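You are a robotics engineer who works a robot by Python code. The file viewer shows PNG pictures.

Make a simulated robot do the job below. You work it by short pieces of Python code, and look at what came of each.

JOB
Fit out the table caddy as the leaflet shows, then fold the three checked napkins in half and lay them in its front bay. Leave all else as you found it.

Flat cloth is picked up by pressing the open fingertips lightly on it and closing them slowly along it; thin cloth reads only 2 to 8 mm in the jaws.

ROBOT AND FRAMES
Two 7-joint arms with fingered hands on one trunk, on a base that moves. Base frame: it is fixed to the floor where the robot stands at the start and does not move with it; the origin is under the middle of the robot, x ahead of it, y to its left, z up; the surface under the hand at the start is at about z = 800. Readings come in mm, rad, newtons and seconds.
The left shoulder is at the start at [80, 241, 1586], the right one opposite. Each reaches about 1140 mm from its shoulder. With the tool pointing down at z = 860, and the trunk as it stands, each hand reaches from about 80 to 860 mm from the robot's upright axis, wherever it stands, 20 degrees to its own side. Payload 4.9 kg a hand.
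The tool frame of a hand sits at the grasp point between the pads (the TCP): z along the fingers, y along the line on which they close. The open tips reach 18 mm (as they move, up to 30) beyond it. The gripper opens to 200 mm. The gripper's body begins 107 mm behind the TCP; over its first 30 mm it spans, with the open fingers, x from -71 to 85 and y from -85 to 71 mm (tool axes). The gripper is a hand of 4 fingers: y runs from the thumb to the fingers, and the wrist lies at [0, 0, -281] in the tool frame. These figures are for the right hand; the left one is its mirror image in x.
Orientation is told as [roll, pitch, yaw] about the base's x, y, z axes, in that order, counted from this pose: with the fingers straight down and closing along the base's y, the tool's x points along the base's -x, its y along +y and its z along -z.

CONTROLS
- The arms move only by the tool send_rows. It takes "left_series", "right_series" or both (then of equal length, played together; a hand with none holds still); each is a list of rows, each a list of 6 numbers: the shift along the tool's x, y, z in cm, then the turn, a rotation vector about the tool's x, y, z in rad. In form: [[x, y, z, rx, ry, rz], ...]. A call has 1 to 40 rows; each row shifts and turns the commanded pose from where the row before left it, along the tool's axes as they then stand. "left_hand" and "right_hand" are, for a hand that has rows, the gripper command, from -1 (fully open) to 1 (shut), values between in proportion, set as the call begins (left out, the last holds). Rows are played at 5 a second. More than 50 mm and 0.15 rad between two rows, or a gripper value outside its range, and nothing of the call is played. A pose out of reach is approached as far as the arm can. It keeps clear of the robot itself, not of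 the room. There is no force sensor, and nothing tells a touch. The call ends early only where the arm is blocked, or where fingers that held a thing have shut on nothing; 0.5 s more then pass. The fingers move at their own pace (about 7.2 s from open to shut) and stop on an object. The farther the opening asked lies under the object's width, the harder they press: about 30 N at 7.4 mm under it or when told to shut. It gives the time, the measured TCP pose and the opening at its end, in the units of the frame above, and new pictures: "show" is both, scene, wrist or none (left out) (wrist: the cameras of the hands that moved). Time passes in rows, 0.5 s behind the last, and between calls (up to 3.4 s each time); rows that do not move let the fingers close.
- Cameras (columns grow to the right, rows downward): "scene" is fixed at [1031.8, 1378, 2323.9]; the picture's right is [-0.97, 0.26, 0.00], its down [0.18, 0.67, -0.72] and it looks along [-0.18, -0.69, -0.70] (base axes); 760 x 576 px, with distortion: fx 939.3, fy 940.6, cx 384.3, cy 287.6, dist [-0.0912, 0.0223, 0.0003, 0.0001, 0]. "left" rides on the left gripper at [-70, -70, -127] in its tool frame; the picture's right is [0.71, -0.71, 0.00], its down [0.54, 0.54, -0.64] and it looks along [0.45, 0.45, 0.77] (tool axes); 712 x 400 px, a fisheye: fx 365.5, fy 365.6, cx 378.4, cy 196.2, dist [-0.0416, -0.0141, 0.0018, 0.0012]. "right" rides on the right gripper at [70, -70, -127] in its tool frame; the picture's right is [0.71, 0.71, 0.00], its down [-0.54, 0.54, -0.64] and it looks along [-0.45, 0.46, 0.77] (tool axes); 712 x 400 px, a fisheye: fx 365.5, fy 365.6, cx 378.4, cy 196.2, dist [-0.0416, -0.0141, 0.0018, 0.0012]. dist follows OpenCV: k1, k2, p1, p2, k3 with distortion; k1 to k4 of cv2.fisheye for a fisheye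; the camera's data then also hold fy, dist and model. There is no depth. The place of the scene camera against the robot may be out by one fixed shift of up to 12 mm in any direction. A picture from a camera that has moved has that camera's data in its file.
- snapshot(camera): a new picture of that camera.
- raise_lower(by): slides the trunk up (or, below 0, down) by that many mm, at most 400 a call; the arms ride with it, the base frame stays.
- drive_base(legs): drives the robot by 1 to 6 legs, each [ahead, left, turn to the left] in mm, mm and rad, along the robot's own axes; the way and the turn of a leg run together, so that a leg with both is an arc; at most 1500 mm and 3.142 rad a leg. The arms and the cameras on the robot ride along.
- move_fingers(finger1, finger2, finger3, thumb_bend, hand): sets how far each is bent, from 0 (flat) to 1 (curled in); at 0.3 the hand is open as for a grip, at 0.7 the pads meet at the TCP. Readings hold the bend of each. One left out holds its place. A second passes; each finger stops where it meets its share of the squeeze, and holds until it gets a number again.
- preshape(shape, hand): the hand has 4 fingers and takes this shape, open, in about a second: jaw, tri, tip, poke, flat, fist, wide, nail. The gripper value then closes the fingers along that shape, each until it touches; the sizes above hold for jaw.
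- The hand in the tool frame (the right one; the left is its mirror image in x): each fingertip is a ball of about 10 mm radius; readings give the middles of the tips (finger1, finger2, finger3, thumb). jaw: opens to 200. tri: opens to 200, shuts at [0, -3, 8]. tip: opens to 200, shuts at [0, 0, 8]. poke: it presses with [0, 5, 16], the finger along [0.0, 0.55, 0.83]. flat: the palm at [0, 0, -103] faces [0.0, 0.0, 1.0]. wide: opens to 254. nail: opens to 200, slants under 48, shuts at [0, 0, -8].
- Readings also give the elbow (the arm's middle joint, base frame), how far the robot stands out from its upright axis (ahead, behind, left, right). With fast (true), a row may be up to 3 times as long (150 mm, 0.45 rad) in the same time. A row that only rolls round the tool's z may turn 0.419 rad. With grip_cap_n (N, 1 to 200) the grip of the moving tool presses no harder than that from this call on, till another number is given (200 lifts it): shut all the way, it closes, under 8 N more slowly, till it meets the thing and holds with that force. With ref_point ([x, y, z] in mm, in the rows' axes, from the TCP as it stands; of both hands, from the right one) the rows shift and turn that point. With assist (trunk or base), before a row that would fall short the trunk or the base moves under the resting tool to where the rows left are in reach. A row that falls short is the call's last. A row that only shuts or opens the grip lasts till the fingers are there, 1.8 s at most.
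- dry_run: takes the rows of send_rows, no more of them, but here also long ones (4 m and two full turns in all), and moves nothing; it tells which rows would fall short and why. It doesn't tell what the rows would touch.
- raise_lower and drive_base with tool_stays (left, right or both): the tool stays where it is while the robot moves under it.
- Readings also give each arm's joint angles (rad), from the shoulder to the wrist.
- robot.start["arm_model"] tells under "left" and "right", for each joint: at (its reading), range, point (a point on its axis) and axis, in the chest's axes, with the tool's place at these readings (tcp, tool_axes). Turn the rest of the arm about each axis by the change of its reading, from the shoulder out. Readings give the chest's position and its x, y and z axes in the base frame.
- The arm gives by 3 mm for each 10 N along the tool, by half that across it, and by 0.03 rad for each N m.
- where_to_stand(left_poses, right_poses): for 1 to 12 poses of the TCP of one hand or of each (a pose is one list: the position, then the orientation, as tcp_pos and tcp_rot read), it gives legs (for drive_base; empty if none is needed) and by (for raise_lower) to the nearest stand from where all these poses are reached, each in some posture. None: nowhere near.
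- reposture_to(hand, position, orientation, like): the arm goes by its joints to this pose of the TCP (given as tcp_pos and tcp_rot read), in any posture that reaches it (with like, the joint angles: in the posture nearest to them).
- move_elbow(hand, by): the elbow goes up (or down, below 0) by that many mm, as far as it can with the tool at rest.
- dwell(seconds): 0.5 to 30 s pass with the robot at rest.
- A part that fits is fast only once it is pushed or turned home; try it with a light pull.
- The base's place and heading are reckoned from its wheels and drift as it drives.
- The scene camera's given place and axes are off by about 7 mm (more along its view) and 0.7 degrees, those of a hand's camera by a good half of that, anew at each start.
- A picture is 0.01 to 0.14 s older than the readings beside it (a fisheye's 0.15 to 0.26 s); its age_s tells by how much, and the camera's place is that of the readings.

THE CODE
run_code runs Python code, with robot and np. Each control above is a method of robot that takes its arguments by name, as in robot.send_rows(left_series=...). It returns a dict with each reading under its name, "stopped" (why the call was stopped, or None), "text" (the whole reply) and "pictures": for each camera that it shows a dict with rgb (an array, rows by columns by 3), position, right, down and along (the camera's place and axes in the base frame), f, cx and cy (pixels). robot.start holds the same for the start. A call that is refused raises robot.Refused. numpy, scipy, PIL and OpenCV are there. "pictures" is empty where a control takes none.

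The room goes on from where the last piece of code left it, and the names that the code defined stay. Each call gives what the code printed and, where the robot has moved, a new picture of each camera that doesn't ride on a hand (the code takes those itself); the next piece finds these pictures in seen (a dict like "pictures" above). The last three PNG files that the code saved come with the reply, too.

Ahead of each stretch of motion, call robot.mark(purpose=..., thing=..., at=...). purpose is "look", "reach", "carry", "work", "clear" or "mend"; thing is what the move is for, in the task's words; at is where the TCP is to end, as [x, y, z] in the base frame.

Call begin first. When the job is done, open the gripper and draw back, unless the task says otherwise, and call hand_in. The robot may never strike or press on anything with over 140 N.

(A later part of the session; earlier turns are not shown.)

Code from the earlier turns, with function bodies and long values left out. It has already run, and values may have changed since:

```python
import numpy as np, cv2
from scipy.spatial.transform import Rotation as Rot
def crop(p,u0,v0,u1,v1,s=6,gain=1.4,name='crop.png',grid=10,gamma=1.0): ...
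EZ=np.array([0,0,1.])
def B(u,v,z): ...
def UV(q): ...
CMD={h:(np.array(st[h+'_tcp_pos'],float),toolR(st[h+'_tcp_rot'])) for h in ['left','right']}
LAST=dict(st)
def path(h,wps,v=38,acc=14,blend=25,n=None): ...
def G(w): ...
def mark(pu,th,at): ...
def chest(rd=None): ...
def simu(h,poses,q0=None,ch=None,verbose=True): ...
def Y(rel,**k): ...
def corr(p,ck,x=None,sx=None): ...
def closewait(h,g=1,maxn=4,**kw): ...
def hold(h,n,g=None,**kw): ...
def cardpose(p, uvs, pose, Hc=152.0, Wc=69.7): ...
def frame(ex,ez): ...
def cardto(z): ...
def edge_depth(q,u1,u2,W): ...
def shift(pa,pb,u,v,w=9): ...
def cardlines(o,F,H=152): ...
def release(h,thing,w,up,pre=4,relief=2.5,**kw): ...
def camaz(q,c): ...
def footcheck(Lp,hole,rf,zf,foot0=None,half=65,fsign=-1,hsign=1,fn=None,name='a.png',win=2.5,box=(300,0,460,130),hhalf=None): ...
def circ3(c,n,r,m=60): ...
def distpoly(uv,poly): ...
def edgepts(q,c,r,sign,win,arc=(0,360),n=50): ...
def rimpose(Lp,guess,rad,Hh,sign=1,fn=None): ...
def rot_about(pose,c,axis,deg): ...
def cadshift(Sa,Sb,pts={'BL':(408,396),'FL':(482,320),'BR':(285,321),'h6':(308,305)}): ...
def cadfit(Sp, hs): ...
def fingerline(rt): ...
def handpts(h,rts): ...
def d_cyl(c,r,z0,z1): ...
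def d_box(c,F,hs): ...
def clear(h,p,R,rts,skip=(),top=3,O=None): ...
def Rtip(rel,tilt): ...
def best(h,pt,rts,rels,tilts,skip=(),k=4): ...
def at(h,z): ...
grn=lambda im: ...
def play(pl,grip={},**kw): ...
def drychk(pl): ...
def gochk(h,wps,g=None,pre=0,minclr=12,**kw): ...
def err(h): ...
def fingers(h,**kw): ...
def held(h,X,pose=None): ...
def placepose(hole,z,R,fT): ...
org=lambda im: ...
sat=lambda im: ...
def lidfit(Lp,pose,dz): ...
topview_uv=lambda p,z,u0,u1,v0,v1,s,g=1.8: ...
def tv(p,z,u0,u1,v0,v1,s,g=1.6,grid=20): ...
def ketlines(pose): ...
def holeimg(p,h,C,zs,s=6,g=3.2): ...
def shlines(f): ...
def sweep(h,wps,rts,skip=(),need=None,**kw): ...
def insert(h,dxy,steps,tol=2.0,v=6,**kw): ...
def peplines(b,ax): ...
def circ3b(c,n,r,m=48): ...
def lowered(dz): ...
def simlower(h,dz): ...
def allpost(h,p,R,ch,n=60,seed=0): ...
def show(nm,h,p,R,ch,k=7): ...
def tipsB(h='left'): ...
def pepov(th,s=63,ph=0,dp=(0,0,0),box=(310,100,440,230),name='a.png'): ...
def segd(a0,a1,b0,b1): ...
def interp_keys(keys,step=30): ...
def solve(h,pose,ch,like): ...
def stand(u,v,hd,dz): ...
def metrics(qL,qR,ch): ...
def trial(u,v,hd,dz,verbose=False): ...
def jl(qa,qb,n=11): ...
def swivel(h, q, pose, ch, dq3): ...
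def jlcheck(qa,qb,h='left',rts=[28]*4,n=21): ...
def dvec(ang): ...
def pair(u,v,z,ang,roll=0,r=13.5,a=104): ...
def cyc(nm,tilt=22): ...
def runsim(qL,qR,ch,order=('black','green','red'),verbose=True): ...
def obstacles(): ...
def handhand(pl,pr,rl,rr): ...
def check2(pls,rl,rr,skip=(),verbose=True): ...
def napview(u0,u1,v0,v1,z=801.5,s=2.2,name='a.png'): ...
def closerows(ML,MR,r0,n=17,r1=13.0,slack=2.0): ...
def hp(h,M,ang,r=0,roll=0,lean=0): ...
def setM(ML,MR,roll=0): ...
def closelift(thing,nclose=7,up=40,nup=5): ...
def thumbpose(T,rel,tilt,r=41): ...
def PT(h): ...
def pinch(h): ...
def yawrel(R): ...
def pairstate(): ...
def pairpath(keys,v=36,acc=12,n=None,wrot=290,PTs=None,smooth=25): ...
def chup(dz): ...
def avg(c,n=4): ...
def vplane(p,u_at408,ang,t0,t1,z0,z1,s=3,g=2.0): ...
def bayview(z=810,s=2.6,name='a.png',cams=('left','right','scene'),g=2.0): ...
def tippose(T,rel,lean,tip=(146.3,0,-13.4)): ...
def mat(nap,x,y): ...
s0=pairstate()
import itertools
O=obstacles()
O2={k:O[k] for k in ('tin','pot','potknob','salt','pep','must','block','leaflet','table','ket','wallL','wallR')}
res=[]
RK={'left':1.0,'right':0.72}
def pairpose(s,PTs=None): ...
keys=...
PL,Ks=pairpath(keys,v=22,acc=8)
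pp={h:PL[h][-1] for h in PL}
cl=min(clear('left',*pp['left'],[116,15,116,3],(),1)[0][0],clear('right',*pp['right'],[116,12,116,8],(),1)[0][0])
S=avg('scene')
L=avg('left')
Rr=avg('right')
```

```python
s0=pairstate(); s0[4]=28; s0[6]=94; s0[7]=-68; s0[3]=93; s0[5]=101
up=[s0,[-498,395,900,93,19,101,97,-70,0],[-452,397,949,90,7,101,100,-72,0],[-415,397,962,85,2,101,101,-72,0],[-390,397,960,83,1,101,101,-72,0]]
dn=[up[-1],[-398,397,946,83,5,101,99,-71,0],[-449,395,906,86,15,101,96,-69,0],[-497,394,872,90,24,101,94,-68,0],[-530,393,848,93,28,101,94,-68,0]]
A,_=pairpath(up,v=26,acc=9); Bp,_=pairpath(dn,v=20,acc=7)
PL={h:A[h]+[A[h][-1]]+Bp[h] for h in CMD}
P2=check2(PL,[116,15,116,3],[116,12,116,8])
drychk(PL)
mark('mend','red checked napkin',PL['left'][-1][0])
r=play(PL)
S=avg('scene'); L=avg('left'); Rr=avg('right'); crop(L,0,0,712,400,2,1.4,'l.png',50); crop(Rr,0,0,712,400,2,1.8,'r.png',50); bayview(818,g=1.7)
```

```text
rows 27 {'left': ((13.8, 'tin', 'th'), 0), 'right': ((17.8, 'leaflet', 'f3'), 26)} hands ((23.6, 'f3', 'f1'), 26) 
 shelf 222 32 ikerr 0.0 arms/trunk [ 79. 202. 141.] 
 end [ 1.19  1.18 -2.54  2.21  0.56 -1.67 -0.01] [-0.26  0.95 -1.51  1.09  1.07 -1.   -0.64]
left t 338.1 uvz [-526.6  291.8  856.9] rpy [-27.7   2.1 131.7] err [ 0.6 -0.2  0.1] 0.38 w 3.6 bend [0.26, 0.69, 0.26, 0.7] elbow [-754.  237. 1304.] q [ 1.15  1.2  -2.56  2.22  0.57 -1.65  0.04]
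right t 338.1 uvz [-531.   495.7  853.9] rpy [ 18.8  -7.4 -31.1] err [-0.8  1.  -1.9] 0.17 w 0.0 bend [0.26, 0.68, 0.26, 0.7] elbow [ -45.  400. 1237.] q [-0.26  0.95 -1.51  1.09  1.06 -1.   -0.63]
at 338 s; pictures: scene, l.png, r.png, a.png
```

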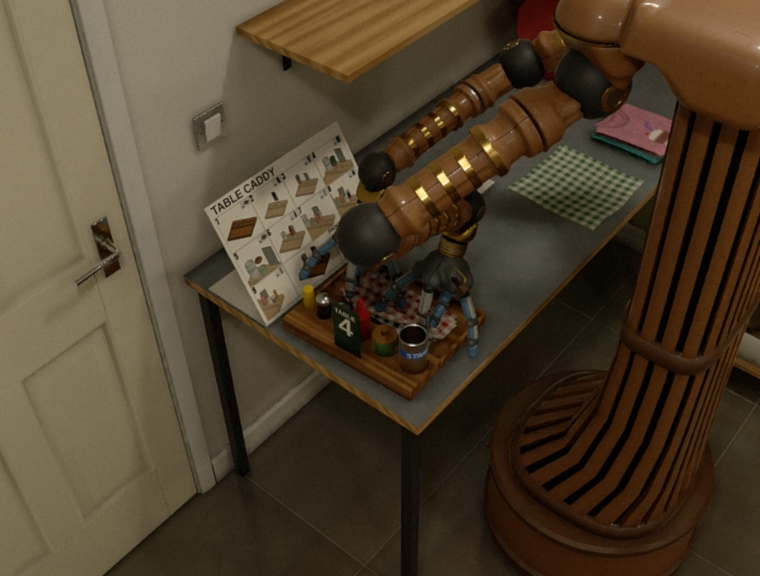

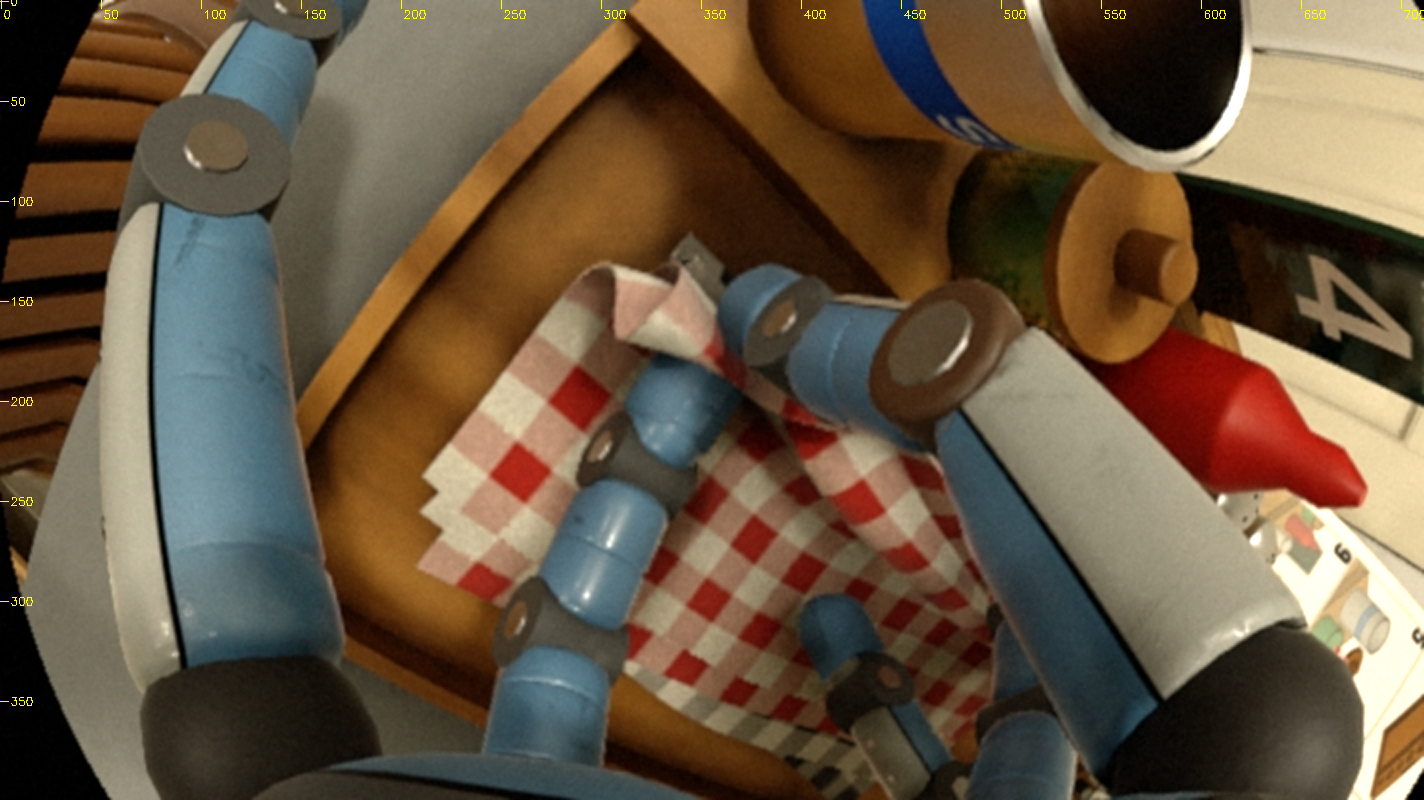

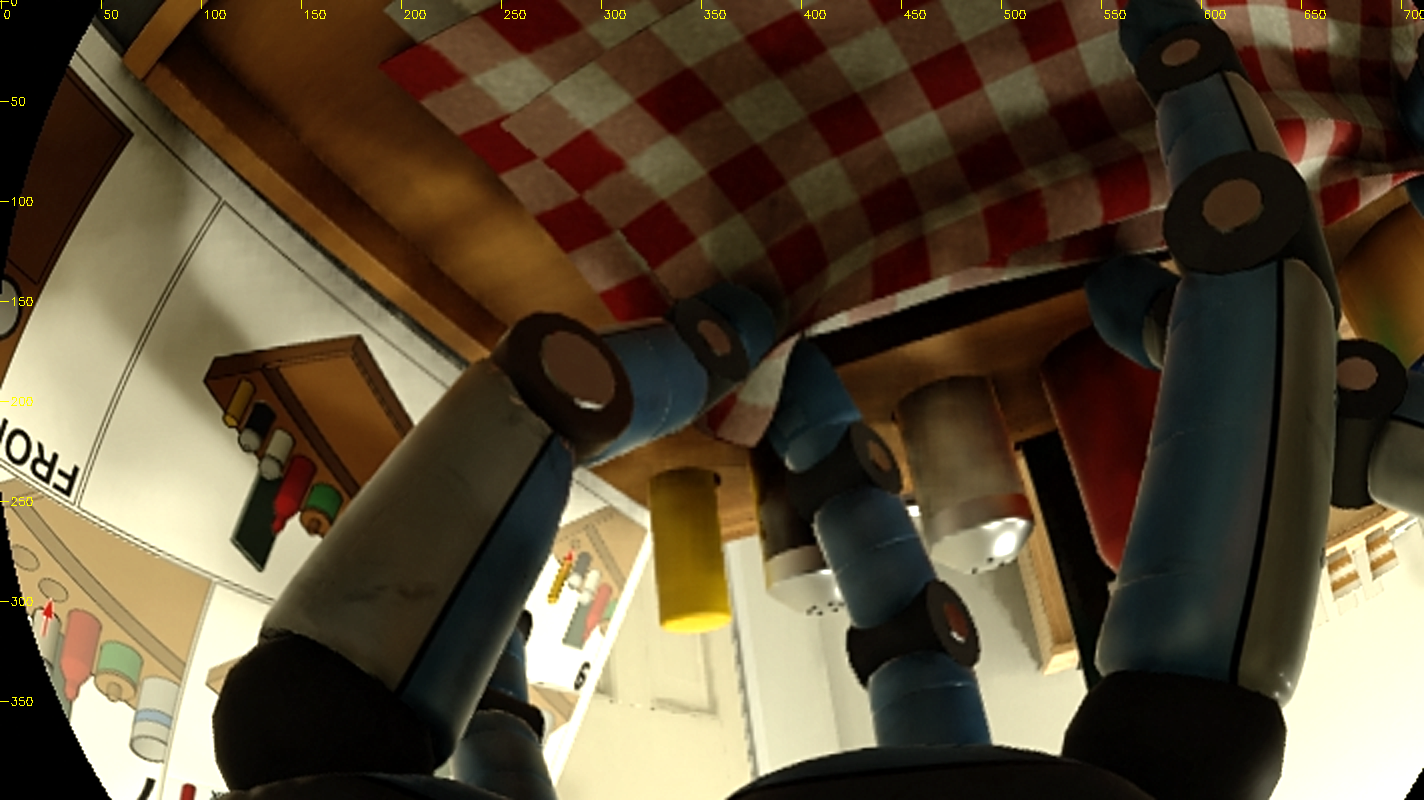

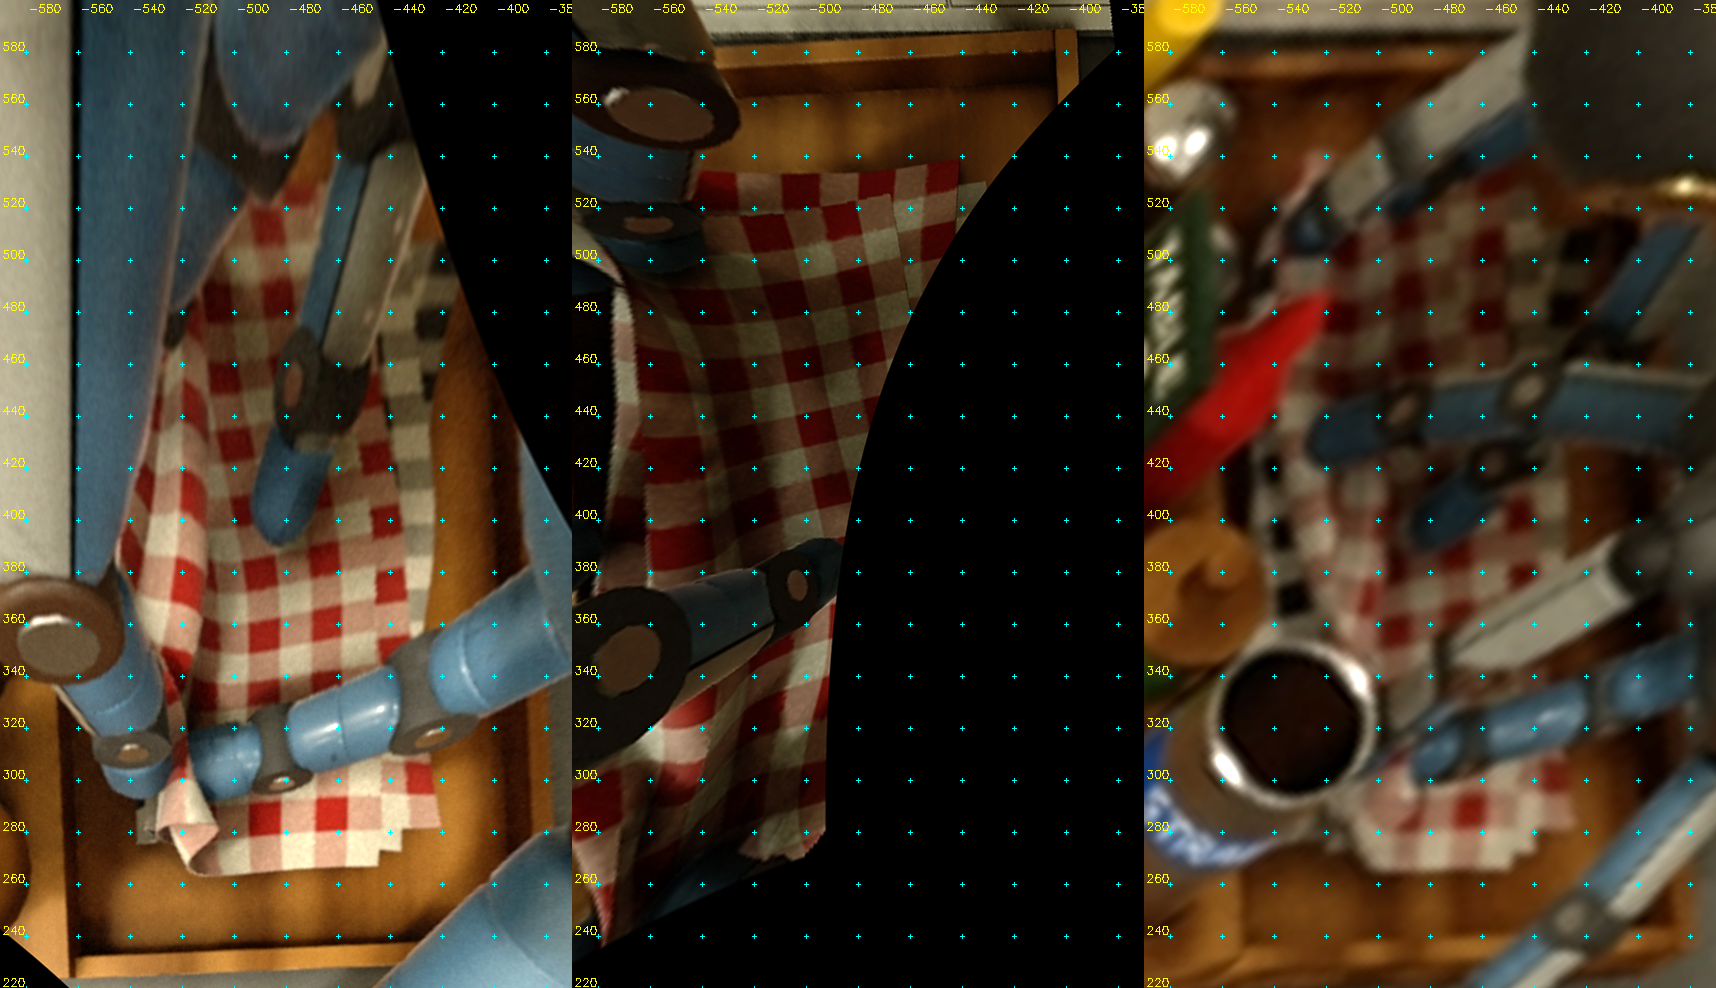

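```python
RK['right']=0.72
for s in ([-511,394,843,89,16,101,94,-68,0],[-511,394,843,89,20,101,94,-68,0],[-509,394,842,88,14,101,92,-68,0]):
    for rk in (0.72,0.3):
        RK['right']=rk
        pp=pairpose(np.array(s,float))
        print(s,rk,clear('left',*pp['left'],[None,23,None,23],(),1),clear('right',*pp['right'],[None,23,None,23],(),2),clear('right',*pp['right'],[116,12,116,8],(),2),UV(pp['right'][0]+pp['right'][1]@[116,0,7]).round())
RK['right']=0.72
```

```text
[-511, 394, 843, 89, 16, 101, 94, -68, 0] 0.72 [(6.6, 'tin', 'th')] [(-2.9, 'leaflet', 'f3'), (28.8, 'table', 'th')] [(8.8, 'leaflet', 'f3'), (24.4, 'table', 'f1')] [-466.  387.  836.]
[-511, 394, 843, 89, 16, 101, 94, -68, 0] 0.3 [(6.6, 'tin', 'th')] [(-5.8, 'leaflet', 'f3'), (26.1, 'block', 'f2')] [(6.4, 'leaflet', 'f3'), (27.7, 'wallR', 'f3')] [-465.  387.  841.]
[-511, 394, 843, 89, 20, 101, 94, -68, 0] 0.72 [(10.7, 'tin', 'th')] [(-1.7, 'leaflet', 'f3'), (27.7, 'table', 'th')] [(9.8, 'leaflet', 'f3'), (22.2, 'table', 'f1')] [-466.  387.  834.]
[-511, 394, 843, 89, 20, 101, 94, -68, 0] 0.3 [(10.7, 'tin', 'th')] [(-5.2, 'leaflet', 'f3'), (26.8, 'block', 'f2')] [(6.8, 'leaflet', 'f3'), (28.3, 'wallR', 'f3')] [-466.  387.  840.]
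[-509, 394, 842, 88, 14, 101, 92, -68, 0] 0.72 [(7.0, 'tin', 'th')] [(-4.6, 'leaflet', 'f3'), (28.4, 'table', 'th')] [(7.2, 'leaflet', 'f3'), (24.6, 'table', 'f1')] [-464.  386.  836.]
[-509, 394, 842, 88, 14, 101, 92, -68, 0] 0.3 [(7.0, 'tin', 'th')] [(-7.2, 'leaflet', 'f3'), (27.3, 'block', 'f2')] [(5.1, 'leaflet', 'f3'), (27.0, 'wallR', 'f3')] [-464.  386.  841.]
at 338 s; pictures: none, as the robot has not moved
```

```python
for s,rk in (([-511,391,844,89,20,100,94,-58,0],0.55),([-511,391,844,89,20,100,94,-55,0],0.5),([-511,391,845,89,20,100,92,-52,0],0.45)):
        RK['right']=rk
        pp=pairpose(np.array(s,float))
        print(s,rk,clear('left',*pp['left'],[None,23,None,23],(),1),clear('right',*pp['right'],[None,23,None,23],(),2),clear('right',*pp['right'],[116,12,116,8],(),2),UV(pp['right'][0]+pp['right'][1]@[116,0,7]).round(),handhand(pp['left'],pp['right'],[None,23,None,23],[None,23,None,23]))
RK['right']=0.72
```

```text
[-511, 391, 844, 89, 20, 100, 94, -58, 0] 0.55 [(9.7, 'tin', 'th')] [(12.1, 'leaflet', 'f3'), (29.1, 'frontwall', 'f1')] [(21.6, 'leaflet', 'f3'), (22.1, 'block', 'f3')] [-448.  392.  834.] (18.7, 'f3', 'f2')
[-511, 391, 844, 89, 20, 100, 94, -55, 0] 0.5 [(9.7, 'tin', 'th')] [(15.4, 'leaflet', 'f3'), (24.9, 'frontwall', 'f1')] [(19.5, 'block', 'f3'), (22.6, 'table', 'f1')] [-443.  396.  834.] (16.7, 'f3', 'f2')
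[-511, 391, 845, 89, 20, 100, 92, -52, 0] 0.45 [(11.0, 'tin', 'th')] [(19.4, 'leaflet', 'f3'), (22.6, 'frontwall', 'f1')] [(18.4, 'block', 'f3'), (24.1, 'table', 'f1')] [-438.  399.  836.] (17.2, 'f3', 'f2')
at 338 s; pictures: none, as the robot has not moved
```

```python
RK['right']=0.55
sR=np.array([-511,391,844,89,20,100,94,-58,0],float); pp=pairpose(sR); PTs={h:PT(h) for h in CMD}
PL={h:path(h,[pp[h]],n=6) for h in CMD}
P2=check2(PL,[116,15,116,3],[116,12,116,8]); drychk(PL)
mark('carry','red checked napkin',PL['left'][-1][0])
r=play(PL)
S=avg('scene'); L=avg('left'); Rr=avg('right'); crop(L,0,0,712,400,2,1.4,'l.png',50); bayview(818,g=1.7)
```

```text
rows 6 {'left': ((13.8, 'tin', 'th'), 0), 'right': ((18.1, 'leaflet', 'f3'), 0)} hands ((24.6, 'f3', 'f1'), 0) 
 shelf 260 95 ikerr 0.0 arms/trunk [ 80. 217. 139.] 
 end [ 1.25  1.22 -2.56  2.25  0.53 -1.51 -0.11] [-0.3   1.   -1.56  1.07  1.07 -1.12 -0.68]
left t 339.6 uvz [-515.8  291.1  852.6] rpy [-19.7   1.6 128.3] err [ 0.6 -0.   0.2] 0.41 w 3.6 bend [0.26, 0.69, 0.26, 0.7] elbow [-775.  202. 1313.] q [ 1.25  1.23 -2.56  2.26  0.52 -1.51 -0.09]
right t 339.6 uvz [-506.   492.8  850. ] rpy [  9.   -5.7 -24.3] err [-0.5  0.9 -2.5] 0.41 w 0.0 bend [0.26, 0.68, 0.26, 0.7] elbow [ -65.  406. 1257.] q [-0.3   1.01 -1.58  1.07  1.09 -1.12 -0.66]
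at 340 s; pictures: scene, l.png, a.png
```

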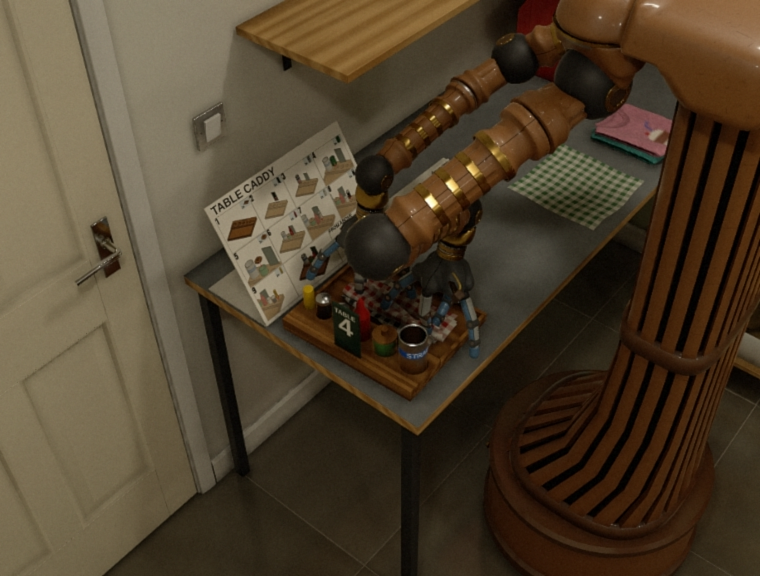

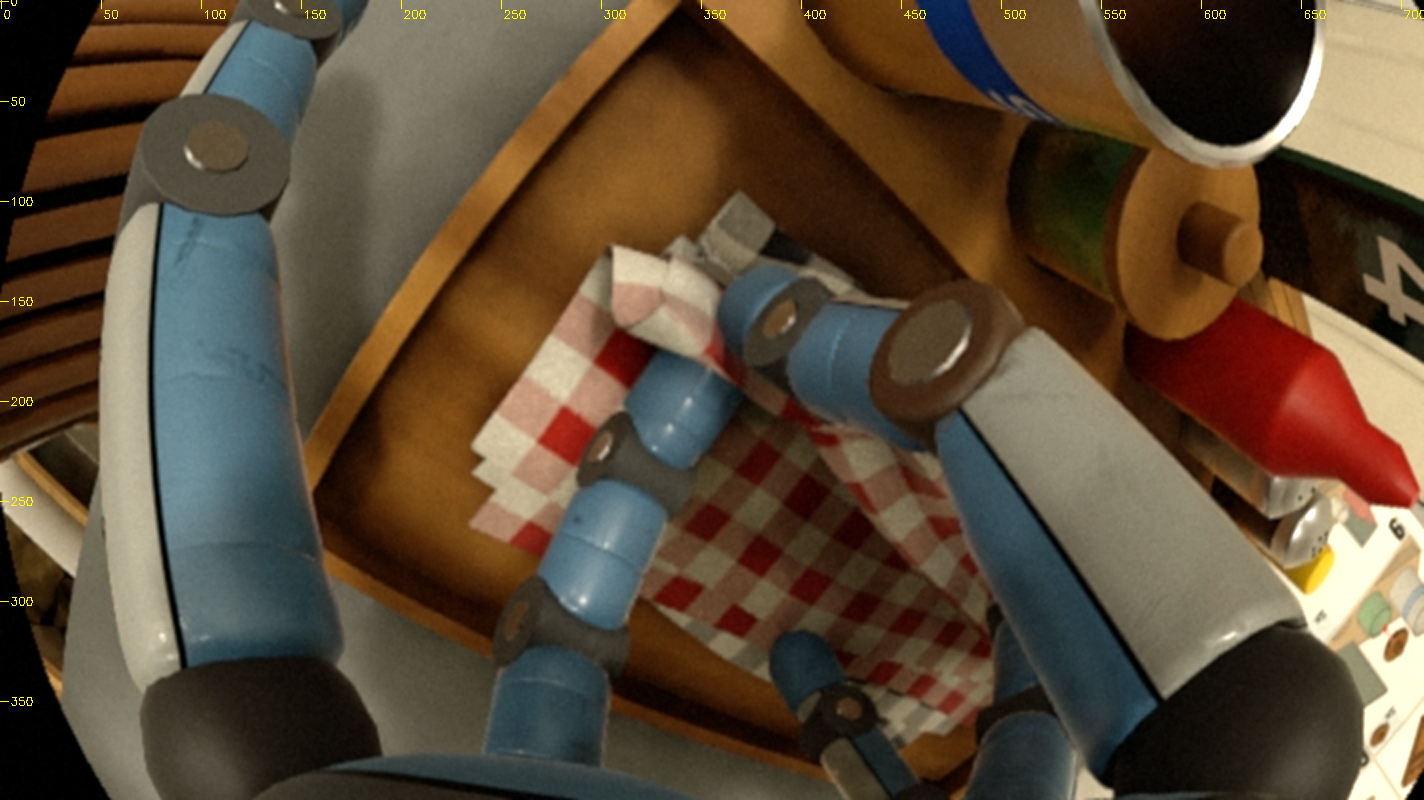

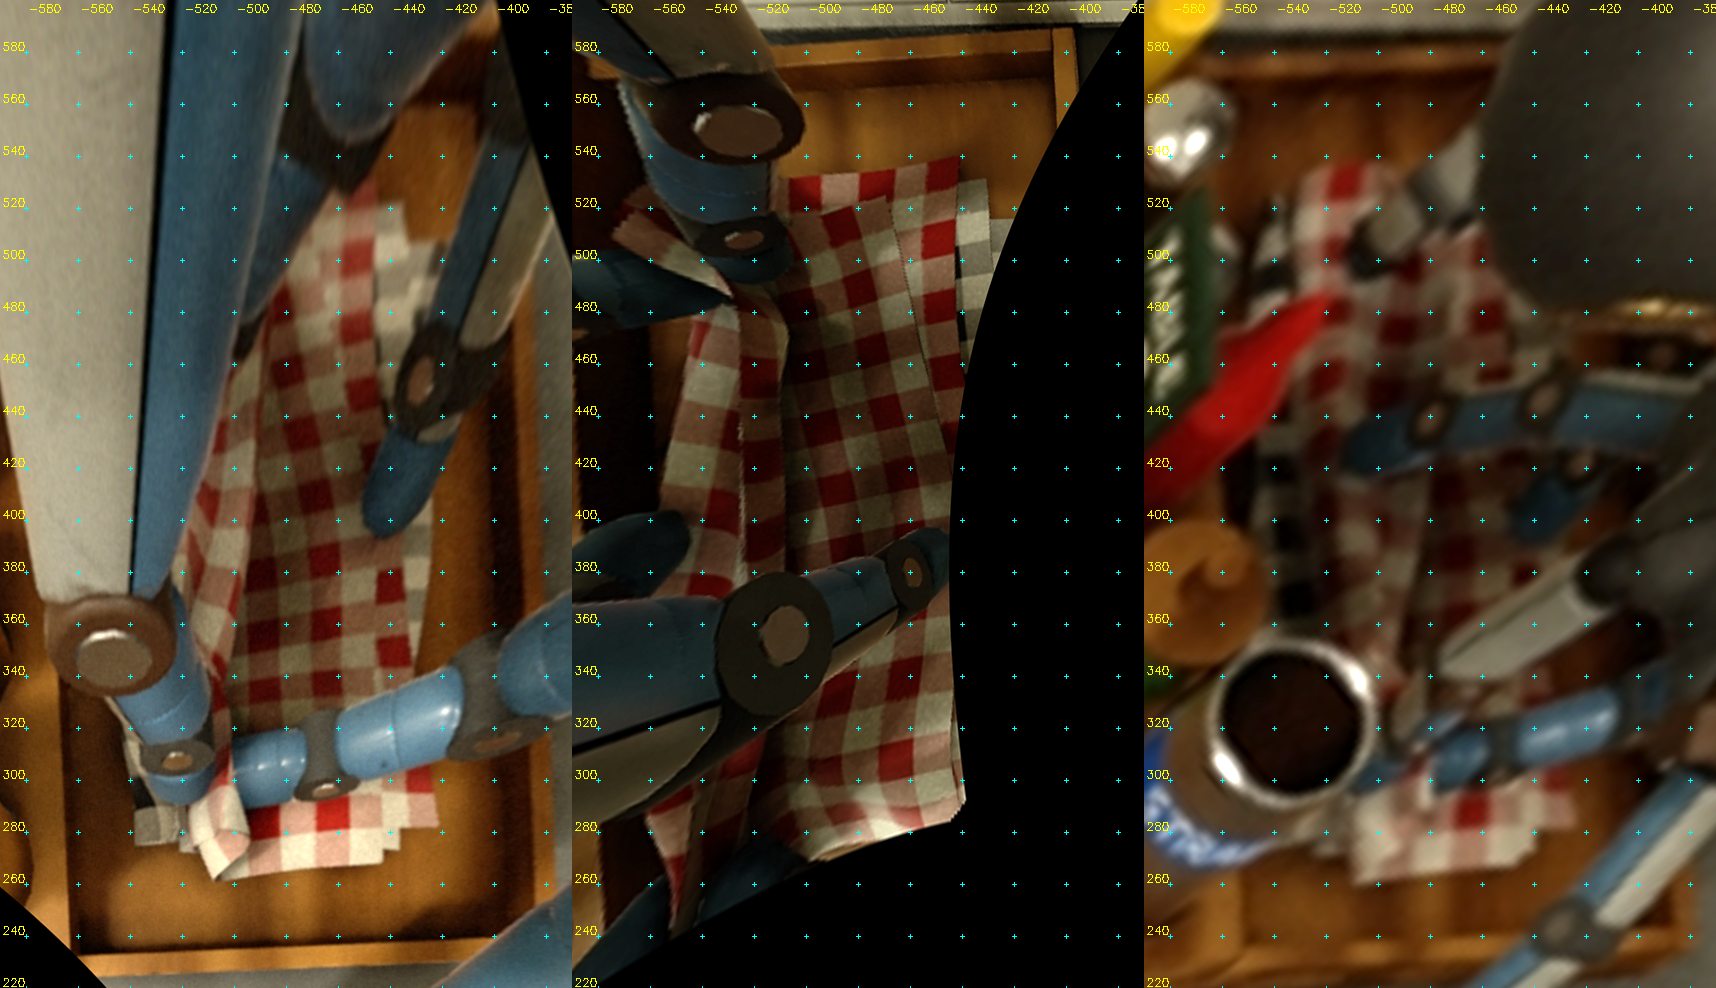

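```python
RK['right']=0.6
sA=np.array([-527,392,848,92,28,100,94,-61,0],float); sC=np.array([-505,390,900,92,18,102,96,-61,0],float)
pp=pairpose(sA,PTs)
print(clear('left',*pp['left'],[None,23,None,23],(),1),clear('right',*pp['right'],[None,23,None,23],(),2),UV(pp['right'][0]+pp['right'][1]@[116,0,7]).round())
assert clear('left',*pp['left'],[None,23,None,23],(),1)[0][0]>8 and clear('right',*pp['right'],[None,23,None,23],(),1)[0][0]>8
PL={h:path(h,[pp[h]],n=5) for h in CMD}; drychk(PL)
mark('carry','red checked napkin',PL['left'][-1][0])
r=play(PL)
PL2,_=pairpath([sA,(sA+sC)/2+[-3,0,0,0,3,0,0,0,0],sC],v=18,acc=7,PTs=PTs)
PL={h:[(pp[h][0]+[0,0,0.3*i],pp[h][1]) for i in (1,2,3)]+PL2[h] for h in CMD}
P2=check2(PL,[None,23,None,23],[None,23,None,23]); drychk(PL)
mark('clear','red checked napkin',PL['left'][-1][0])
r=play(PL,{'left':G(28),'right':G(28)})
print(r['left_fingertips'],r['right_fingertips'])
S=avg('scene'); L=avg('left'); Rr=avg('right'); crop(L,0,0,712,400,2,1.4,'l.png',50); crop(Rr,0,0,712,400,2,1.8,'r.png',50); bayview(820,g=1.6)
```

```text
[(9.7, 'tin', 'th')] [(15.5, 'leaflet', 'f3'), (21.2, 'block', 'f2')] [-471.  393.  833.]
left t 341.0 uvz [-525.2  291.9  857.1] rpy [-27.7   2.1 130.8] err [ 0.8 -0.1  0.3] 0.36 w 3.6 bend [0.26, 0.69, 0.26, 0.7] elbow [-756.  220. 1292.] q [ 1.19  1.18 -2.55  2.23  0.54 -1.68 -0.02]
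right t 341.0 uvz [-526.7  493.5  854.7] rpy [ 14.9  -8.  -25.1] err [-0.7  0.6 -1.4] 0.34 w 0.0 bend [0.26, 0.68, 0.26, 0.7] elbow [ -56.  404. 1248.] q [-0.28  0.98 -1.55  1.08  1.08 -1.03 -0.69]
rows 10 {'left': ((9.7, 'tin', 'th'), 0), 'right': ((15.7, 'leaflet', 'f3'), 0)} hands ((21.4, 'f3', 'f2'), 0) 
 shelf 249 66 ikerr 0.0 arms/trunk [ 79. 211. 140.] 
 end [ 1.26  1.29 -2.48  2.38  0.63 -1.55 -0.01] [-0.25  1.06 -1.56  1.19  1.11 -1.2  -0.63]
left t 343.9 uvz [-504.7  287.6  909.1] rpy [-18.   2. 133.] err [ 0.7 -0.1  0.8] 0.18 w 30.0 bend [0.0, 0.65, 0.0, 0.64] elbow [-788.  184. 1328.] q [ 1.31  1.26 -2.48  2.39  0.6  -1.59 -0.05]
right t 343.9 uvz [-505.9  493.6  906.9] rpy [  9.2  -5.2 -24.2] err [-1.   0.8 -1.6] 0.25 w 28.0 bend [0.0, 0.64, 0.0, 0.64] elbow [ -51.  422. 1275.] q [-0.26  1.05 -1.55  1.19  1.09 -1.22 -0.62]
[[-145.4, -0.2, -13.0], [-0.4, 24.9, 8.1], [146.4, 0.0, -12.5], [0.7, -24.2, 8.2]] [[145.6, 0.3, -13.5], [0.4, 23.5, 8.2], [-143.9, -0.5, -11.3], [-0.1, -23.8, 7.5]]
at 344 s; pictures: scene, l.png, r.png, a.png
```

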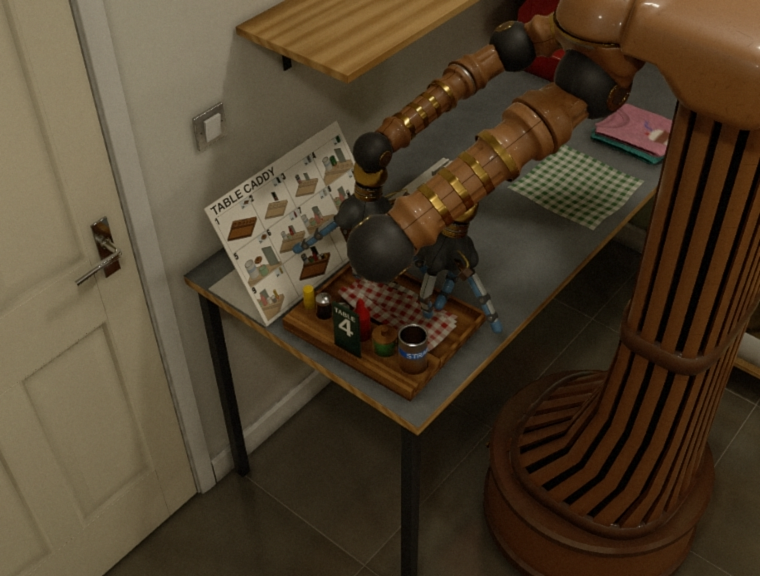

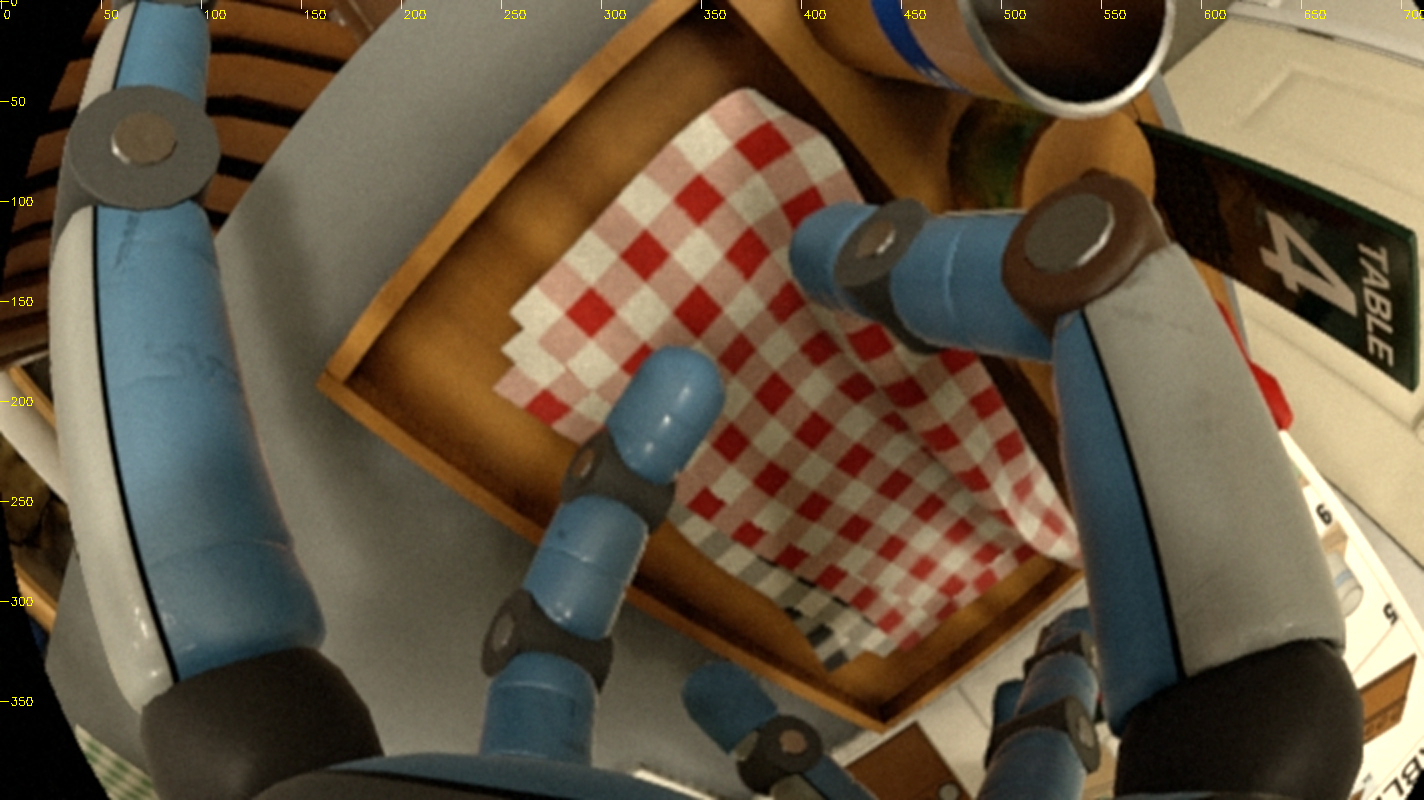

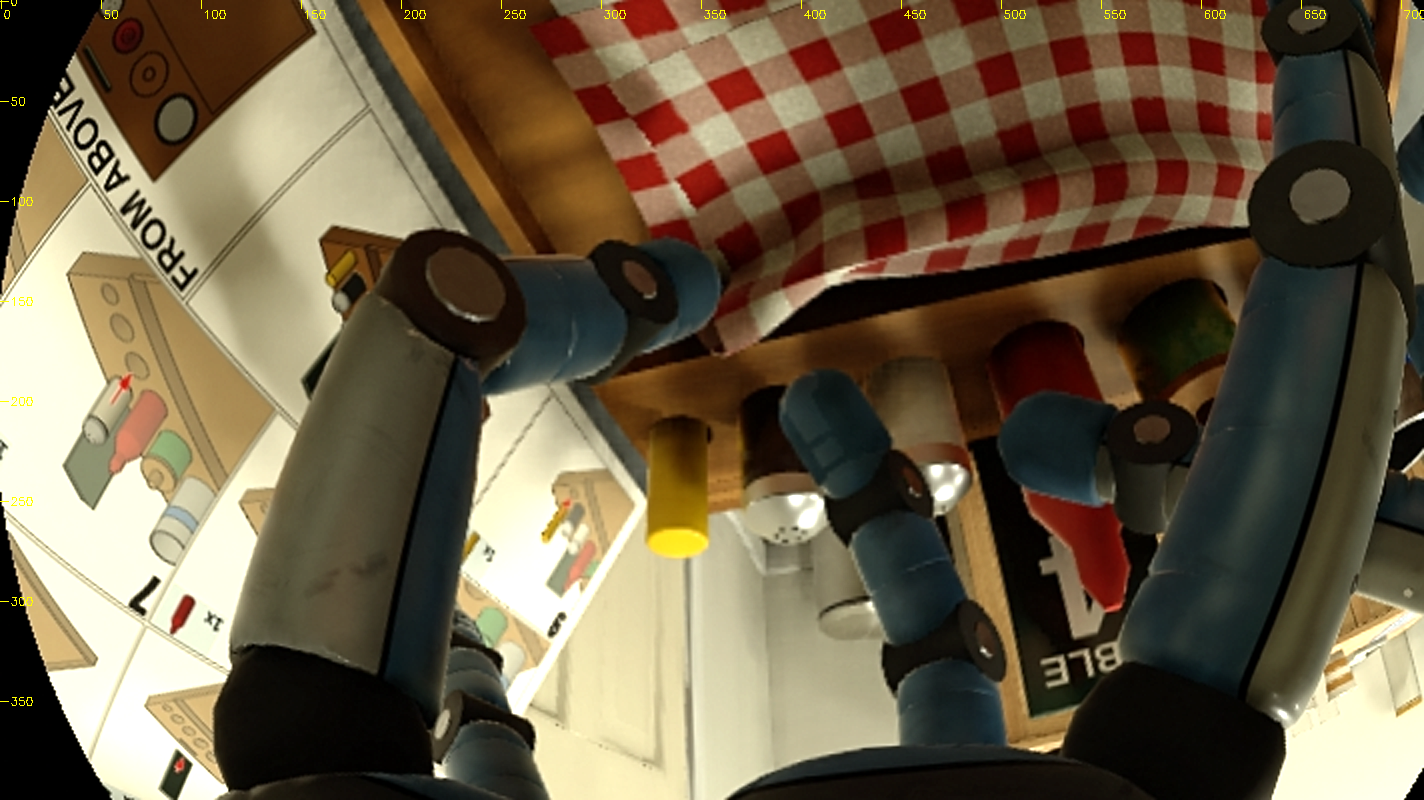

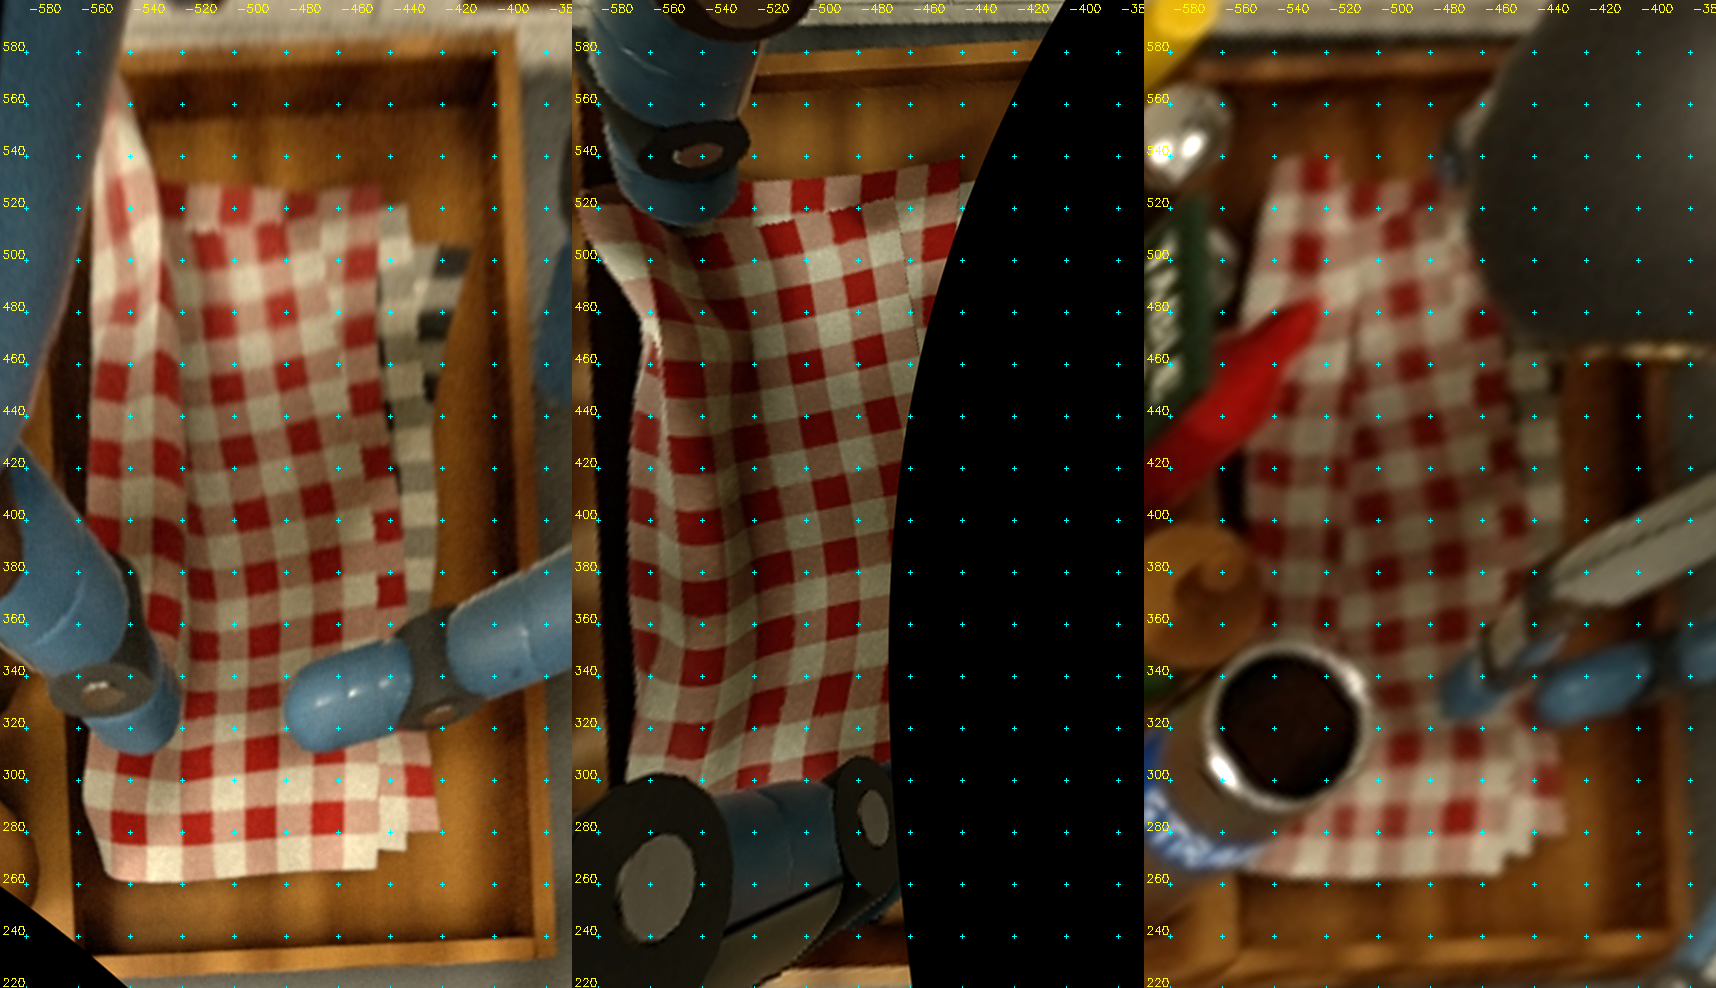

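```python
Lc=corr(L,'left'); Rc=corr(Rr,'right')
def stereoz(u,v,zs=np.arange(808,862,1.0),w=16):
    sc=[]
    for z in zs:
        a=topview_uv(Lc,z,u-w,u+w,v-w,v+w,1.5,1.0)[...,1].astype(float); b=topview_uv(Rc,z,u-w,u+w,v-w,v+w,1.5,1.0)[...,1].astype(float)
        a-=a.mean(); b-=b.mean(); sc.append((a*b).sum()/np.sqrt((a*a).sum()*(b*b).sum()+1e-9))
    i=int(np.argmax(sc)); return zs[i],round(sc[i],2)
for u,v in ((-485,490),(-490,460),(-490,420),(-505,490),(-540,420),(-540,380),(-535,460)): print(u,v,stereoz(u,v,np.arange(812,845,1.0)))
GREEN=[(41,207),(298,205),(306,464),(47,469)]
gl,gr=mat(GREEN,260-113.5,31),mat(GREEN,260-113.5,231); print(gl,gr)
RK['right']=0.6
pRg=hp('right',B(gr[0],gr[1],858),88.5); pLg=hp('left',B(gl[0],gl[1],858),88.5)
wR=[(B(-420,494,932),Y(31)),(B(-150,455,920),Y(22)),pRg]
PR=path('right',wR,v=46,blend=60)
wL=[(B(-485,300,915),tippose(B(0,0,0),186,2)[1]),tippose(B(-486,484,858),182,17),tippose(B(-486,484,823),182,17)]
PLf=[CMD['left']]*5+path('left',wL,v=24,acc=8,blend=25)
PL={'left':PLf,'right':PR}; print(len(PLf),len(PR))
P2=check2(PL,[None,25,None,25],[None,41,None,41]); drychk(PL)
# onward: left to the green napkin and both back to the bay
qL=simu('left',PLf,verbose=False)[-1][0]; qR=simu('right',PR,verbose=False)[-1][0]
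sv=dict(CMD); CMD['left']=PLf[-1]
pl2=path('left',[tippose(B(-440,480,870),178,14),(B(-200,270,900),Y(186)),pLg,hp('left',B(gl[0],gl[1],810),88.5)],v=46,blend=40); CMD.update(sv)
o=simu('left',pl2,q0=qL,verbose=False)
for (p,R),x in list(zip(pl2,o))[::2]: print(UV(p).round(),x[0].round(2),round(x[1],3),x[2].round(),np.round(metrics(x[0],qR,chest())),handhand((p,R),pRg,[None,41,None,41],[None,41,None,41]))
```

```text
-485 490 (np.float64(814.0), np.float64(0.85))
-490 460 (np.float64(813.0), np.float64(0.89))
-490 420 (np.float64(814.0), np.float64(0.9))
-505 490 (np.float64(815.0), np.float64(0.9))
-540 420 (np.float64(841.0), np.float64(0.53))
-540 380 (np.float64(837.0), np.float64(0.46))
-535 460 (np.float64(819.0), np.float64(0.76))
[186.65936391 236.9099926 ] [192.14161243 437.14815828]
17 20
rows 20 {'left': ((10.2, 'table', 'f3'), 16), 'right': ((39.2, 'leaflet', 'f3'), 0)} hands ((12.4, 'f3', 'f2'), 1) 
 shelf 164 48 ikerr 0.0 arms/trunk [ 88. 224. 154.] 
 end [ 1.22  1.27 -2.33  2.01  1.19 -1.23 -0.57] [ 1.28  1.29 -2.27  2.03  0.95 -1.12 -0.8 ]
[-476.  340.  858.] [ 1.21  1.28 -2.32  2.03  1.18 -1.24 -0.56] 0.0 [-780.  228. 1339.] [372. 321. 324.] (498.9, 'f2', 'f2')
[-432.  331.  889.] [ 1.17  1.28 -2.31  2.17  1.1  -1.28 -0.43] 0.0 [-773.  243. 1340.] [372. 315. 324.] (456.8, 'f2', 'f2')
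[-344.  308.  896.] [ 1.08  1.16 -2.31  2.27  0.91 -1.38 -0.13] 0.0 [-734.  269. 1291.] [372. 231. 324.] (376.7, 'f2', 'f2')
[-255.  285.  898.] [ 0.93  1.   -2.3   2.31  0.73 -1.52  0.12] 0.0 [-667.  295. 1230.] [359. 153. 324.] (301.2, 'f2', 'f2')
[-166.  267.  897.] [ 0.73  0.82 -2.21  2.25  0.63 -1.67  0.27] 0.0 [-578.  307. 1172.] [287. 105. 324.] (231.0, 'f2', 'f2')
[-74. 259. 889.] [ 0.49  0.66 -2.01  2.1   0.6  -1.75  0.29] 0.0 [-485.  301. 1131.] [211. 103. 324.] (168.1, 'f2', 'f2')
[ 17. 251. 881.] [ 0.16  0.55 -1.73  1.91  0.56 -1.78  0.29] 0.0 [-394.  288. 1112.] [146. 102. 324.] (103.2, 'f3', 'f2')
[107. 244. 873.] [-0.21  0.58 -1.46  1.68  0.58 -1.73  0.34] 0.0 [-304.  290. 1124.] [ 96. 101. 324.] (33.9, 'f3', 'f2')
[176. 238. 858.] [-0.46  0.66 -1.33  1.45  0.64 -1.63  0.37] 0.0 [-236.  291. 1149.] [ 69.  76. 324.] (24.8, 'f3', 'f2')
[187. 237. 824.] [-0.51  0.66 -1.32  1.34  0.63 -1.54  0.35] 0.0 [-223.  282. 1149.] [ 77.  68. 324.] (24.2, 'f3', 'f1')
at 344 s; pictures: scene
```

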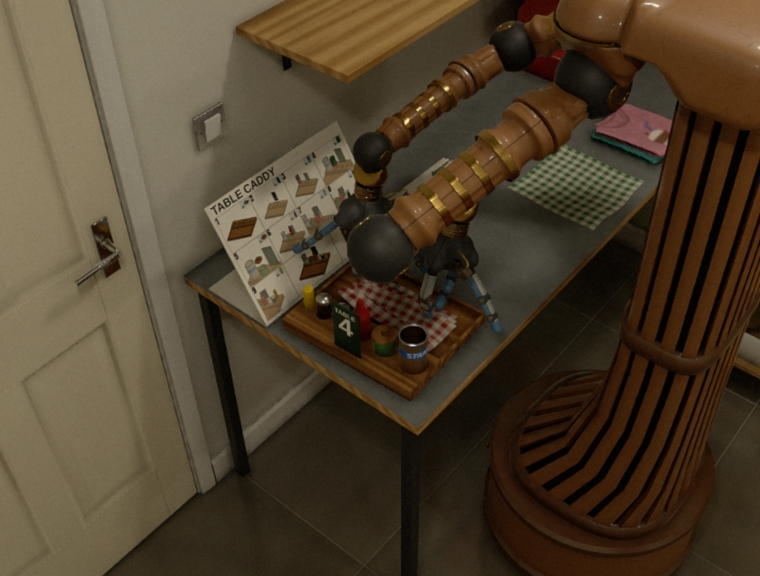

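```python
wL=[(B(-485,300,915),tippose(B(0,0,0),186,2)[1]),tippose(B(-487,484,856),183,17),tippose(B(-487,484,819.8),183,17)]
PLf=[CMD['left']]*5+path('left',wL,v=24,acc=8,blend=25)
PLf+=[tippose(B(-487+d,484-d*0.1,819.8),183-d*0.1,17) for d in (0,3,8,14,20,26,32,36,38)]
PL={'left':PLf,'right':PR}
P2=check2(PL,[None,25,None,25],[None,41,None,41]); drychk(PL)
mark('mend','red checked napkin',PLf[-1][0])
r=play(PL,{'right':G(62)})
print(UV(tipsB('left')).round(1),r['left_fingertips'])
L=avg('left'); Rr=avg('right'); S=avg('scene'); crop(L,0,0,712,400,2,1.4,'l.png',50); crop(Rr,0,0,712,400,2,1.4,'r.png',50); bayview(815,cams=('left','scene'),g=1.6)
```

```text
rows 26 {'left': ((7.0, 'table', 'f3'), 16), 'right': ((39.2, 'leaflet', 'f3'), 0)} hands ((12.4, 'f3', 'f2'), 1) 
 shelf 165 48 ikerr 0.0 arms/trunk [ 88. 224. 154.] 
 end [ 1.16  1.24 -2.33  2.03  1.16 -1.25 -0.54] [ 1.28  1.29 -2.27  2.03  0.95 -1.12 -0.8 ]
left t 350.3 uvz [-449.7  336.   851.3] rpy [  0.  -16.3 124.6] err [ 1.3 -0.4  1.5] 0.74 w 30.0 bend [0.0, 0.65, 0.0, 0.64] elbow [-765.  238. 1327.] q [ 1.18  1.25 -2.33  2.04  1.14 -1.25 -0.53]
right t 350.3 uvz [191.4 435.7 865.7] rpy [  0.   -0.1 -41.3] err [-0.8 -1.4 -0.3] 0.15 w 62.8 bend [0.0, 0.58, 0.0, 0.57] elbow [ 484.  223. 1356.] q [ 1.25  1.31 -2.29  2.04  0.95 -1.1  -0.75]
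[[-451.5  200.1  904.5]
 [-424.8  333.1  843.6]
 [-448.   477.6  823. ]
 [-473.9  334.7  843.2]] [[-145.4, -0.2, -13.0], [-0.4, 24.9, 8.1], [143.8, 0.1, -12.5], [0.7, -24.2, 8.2]]
at 350 s; pictures: scene, l.png, r.png, a.png
```

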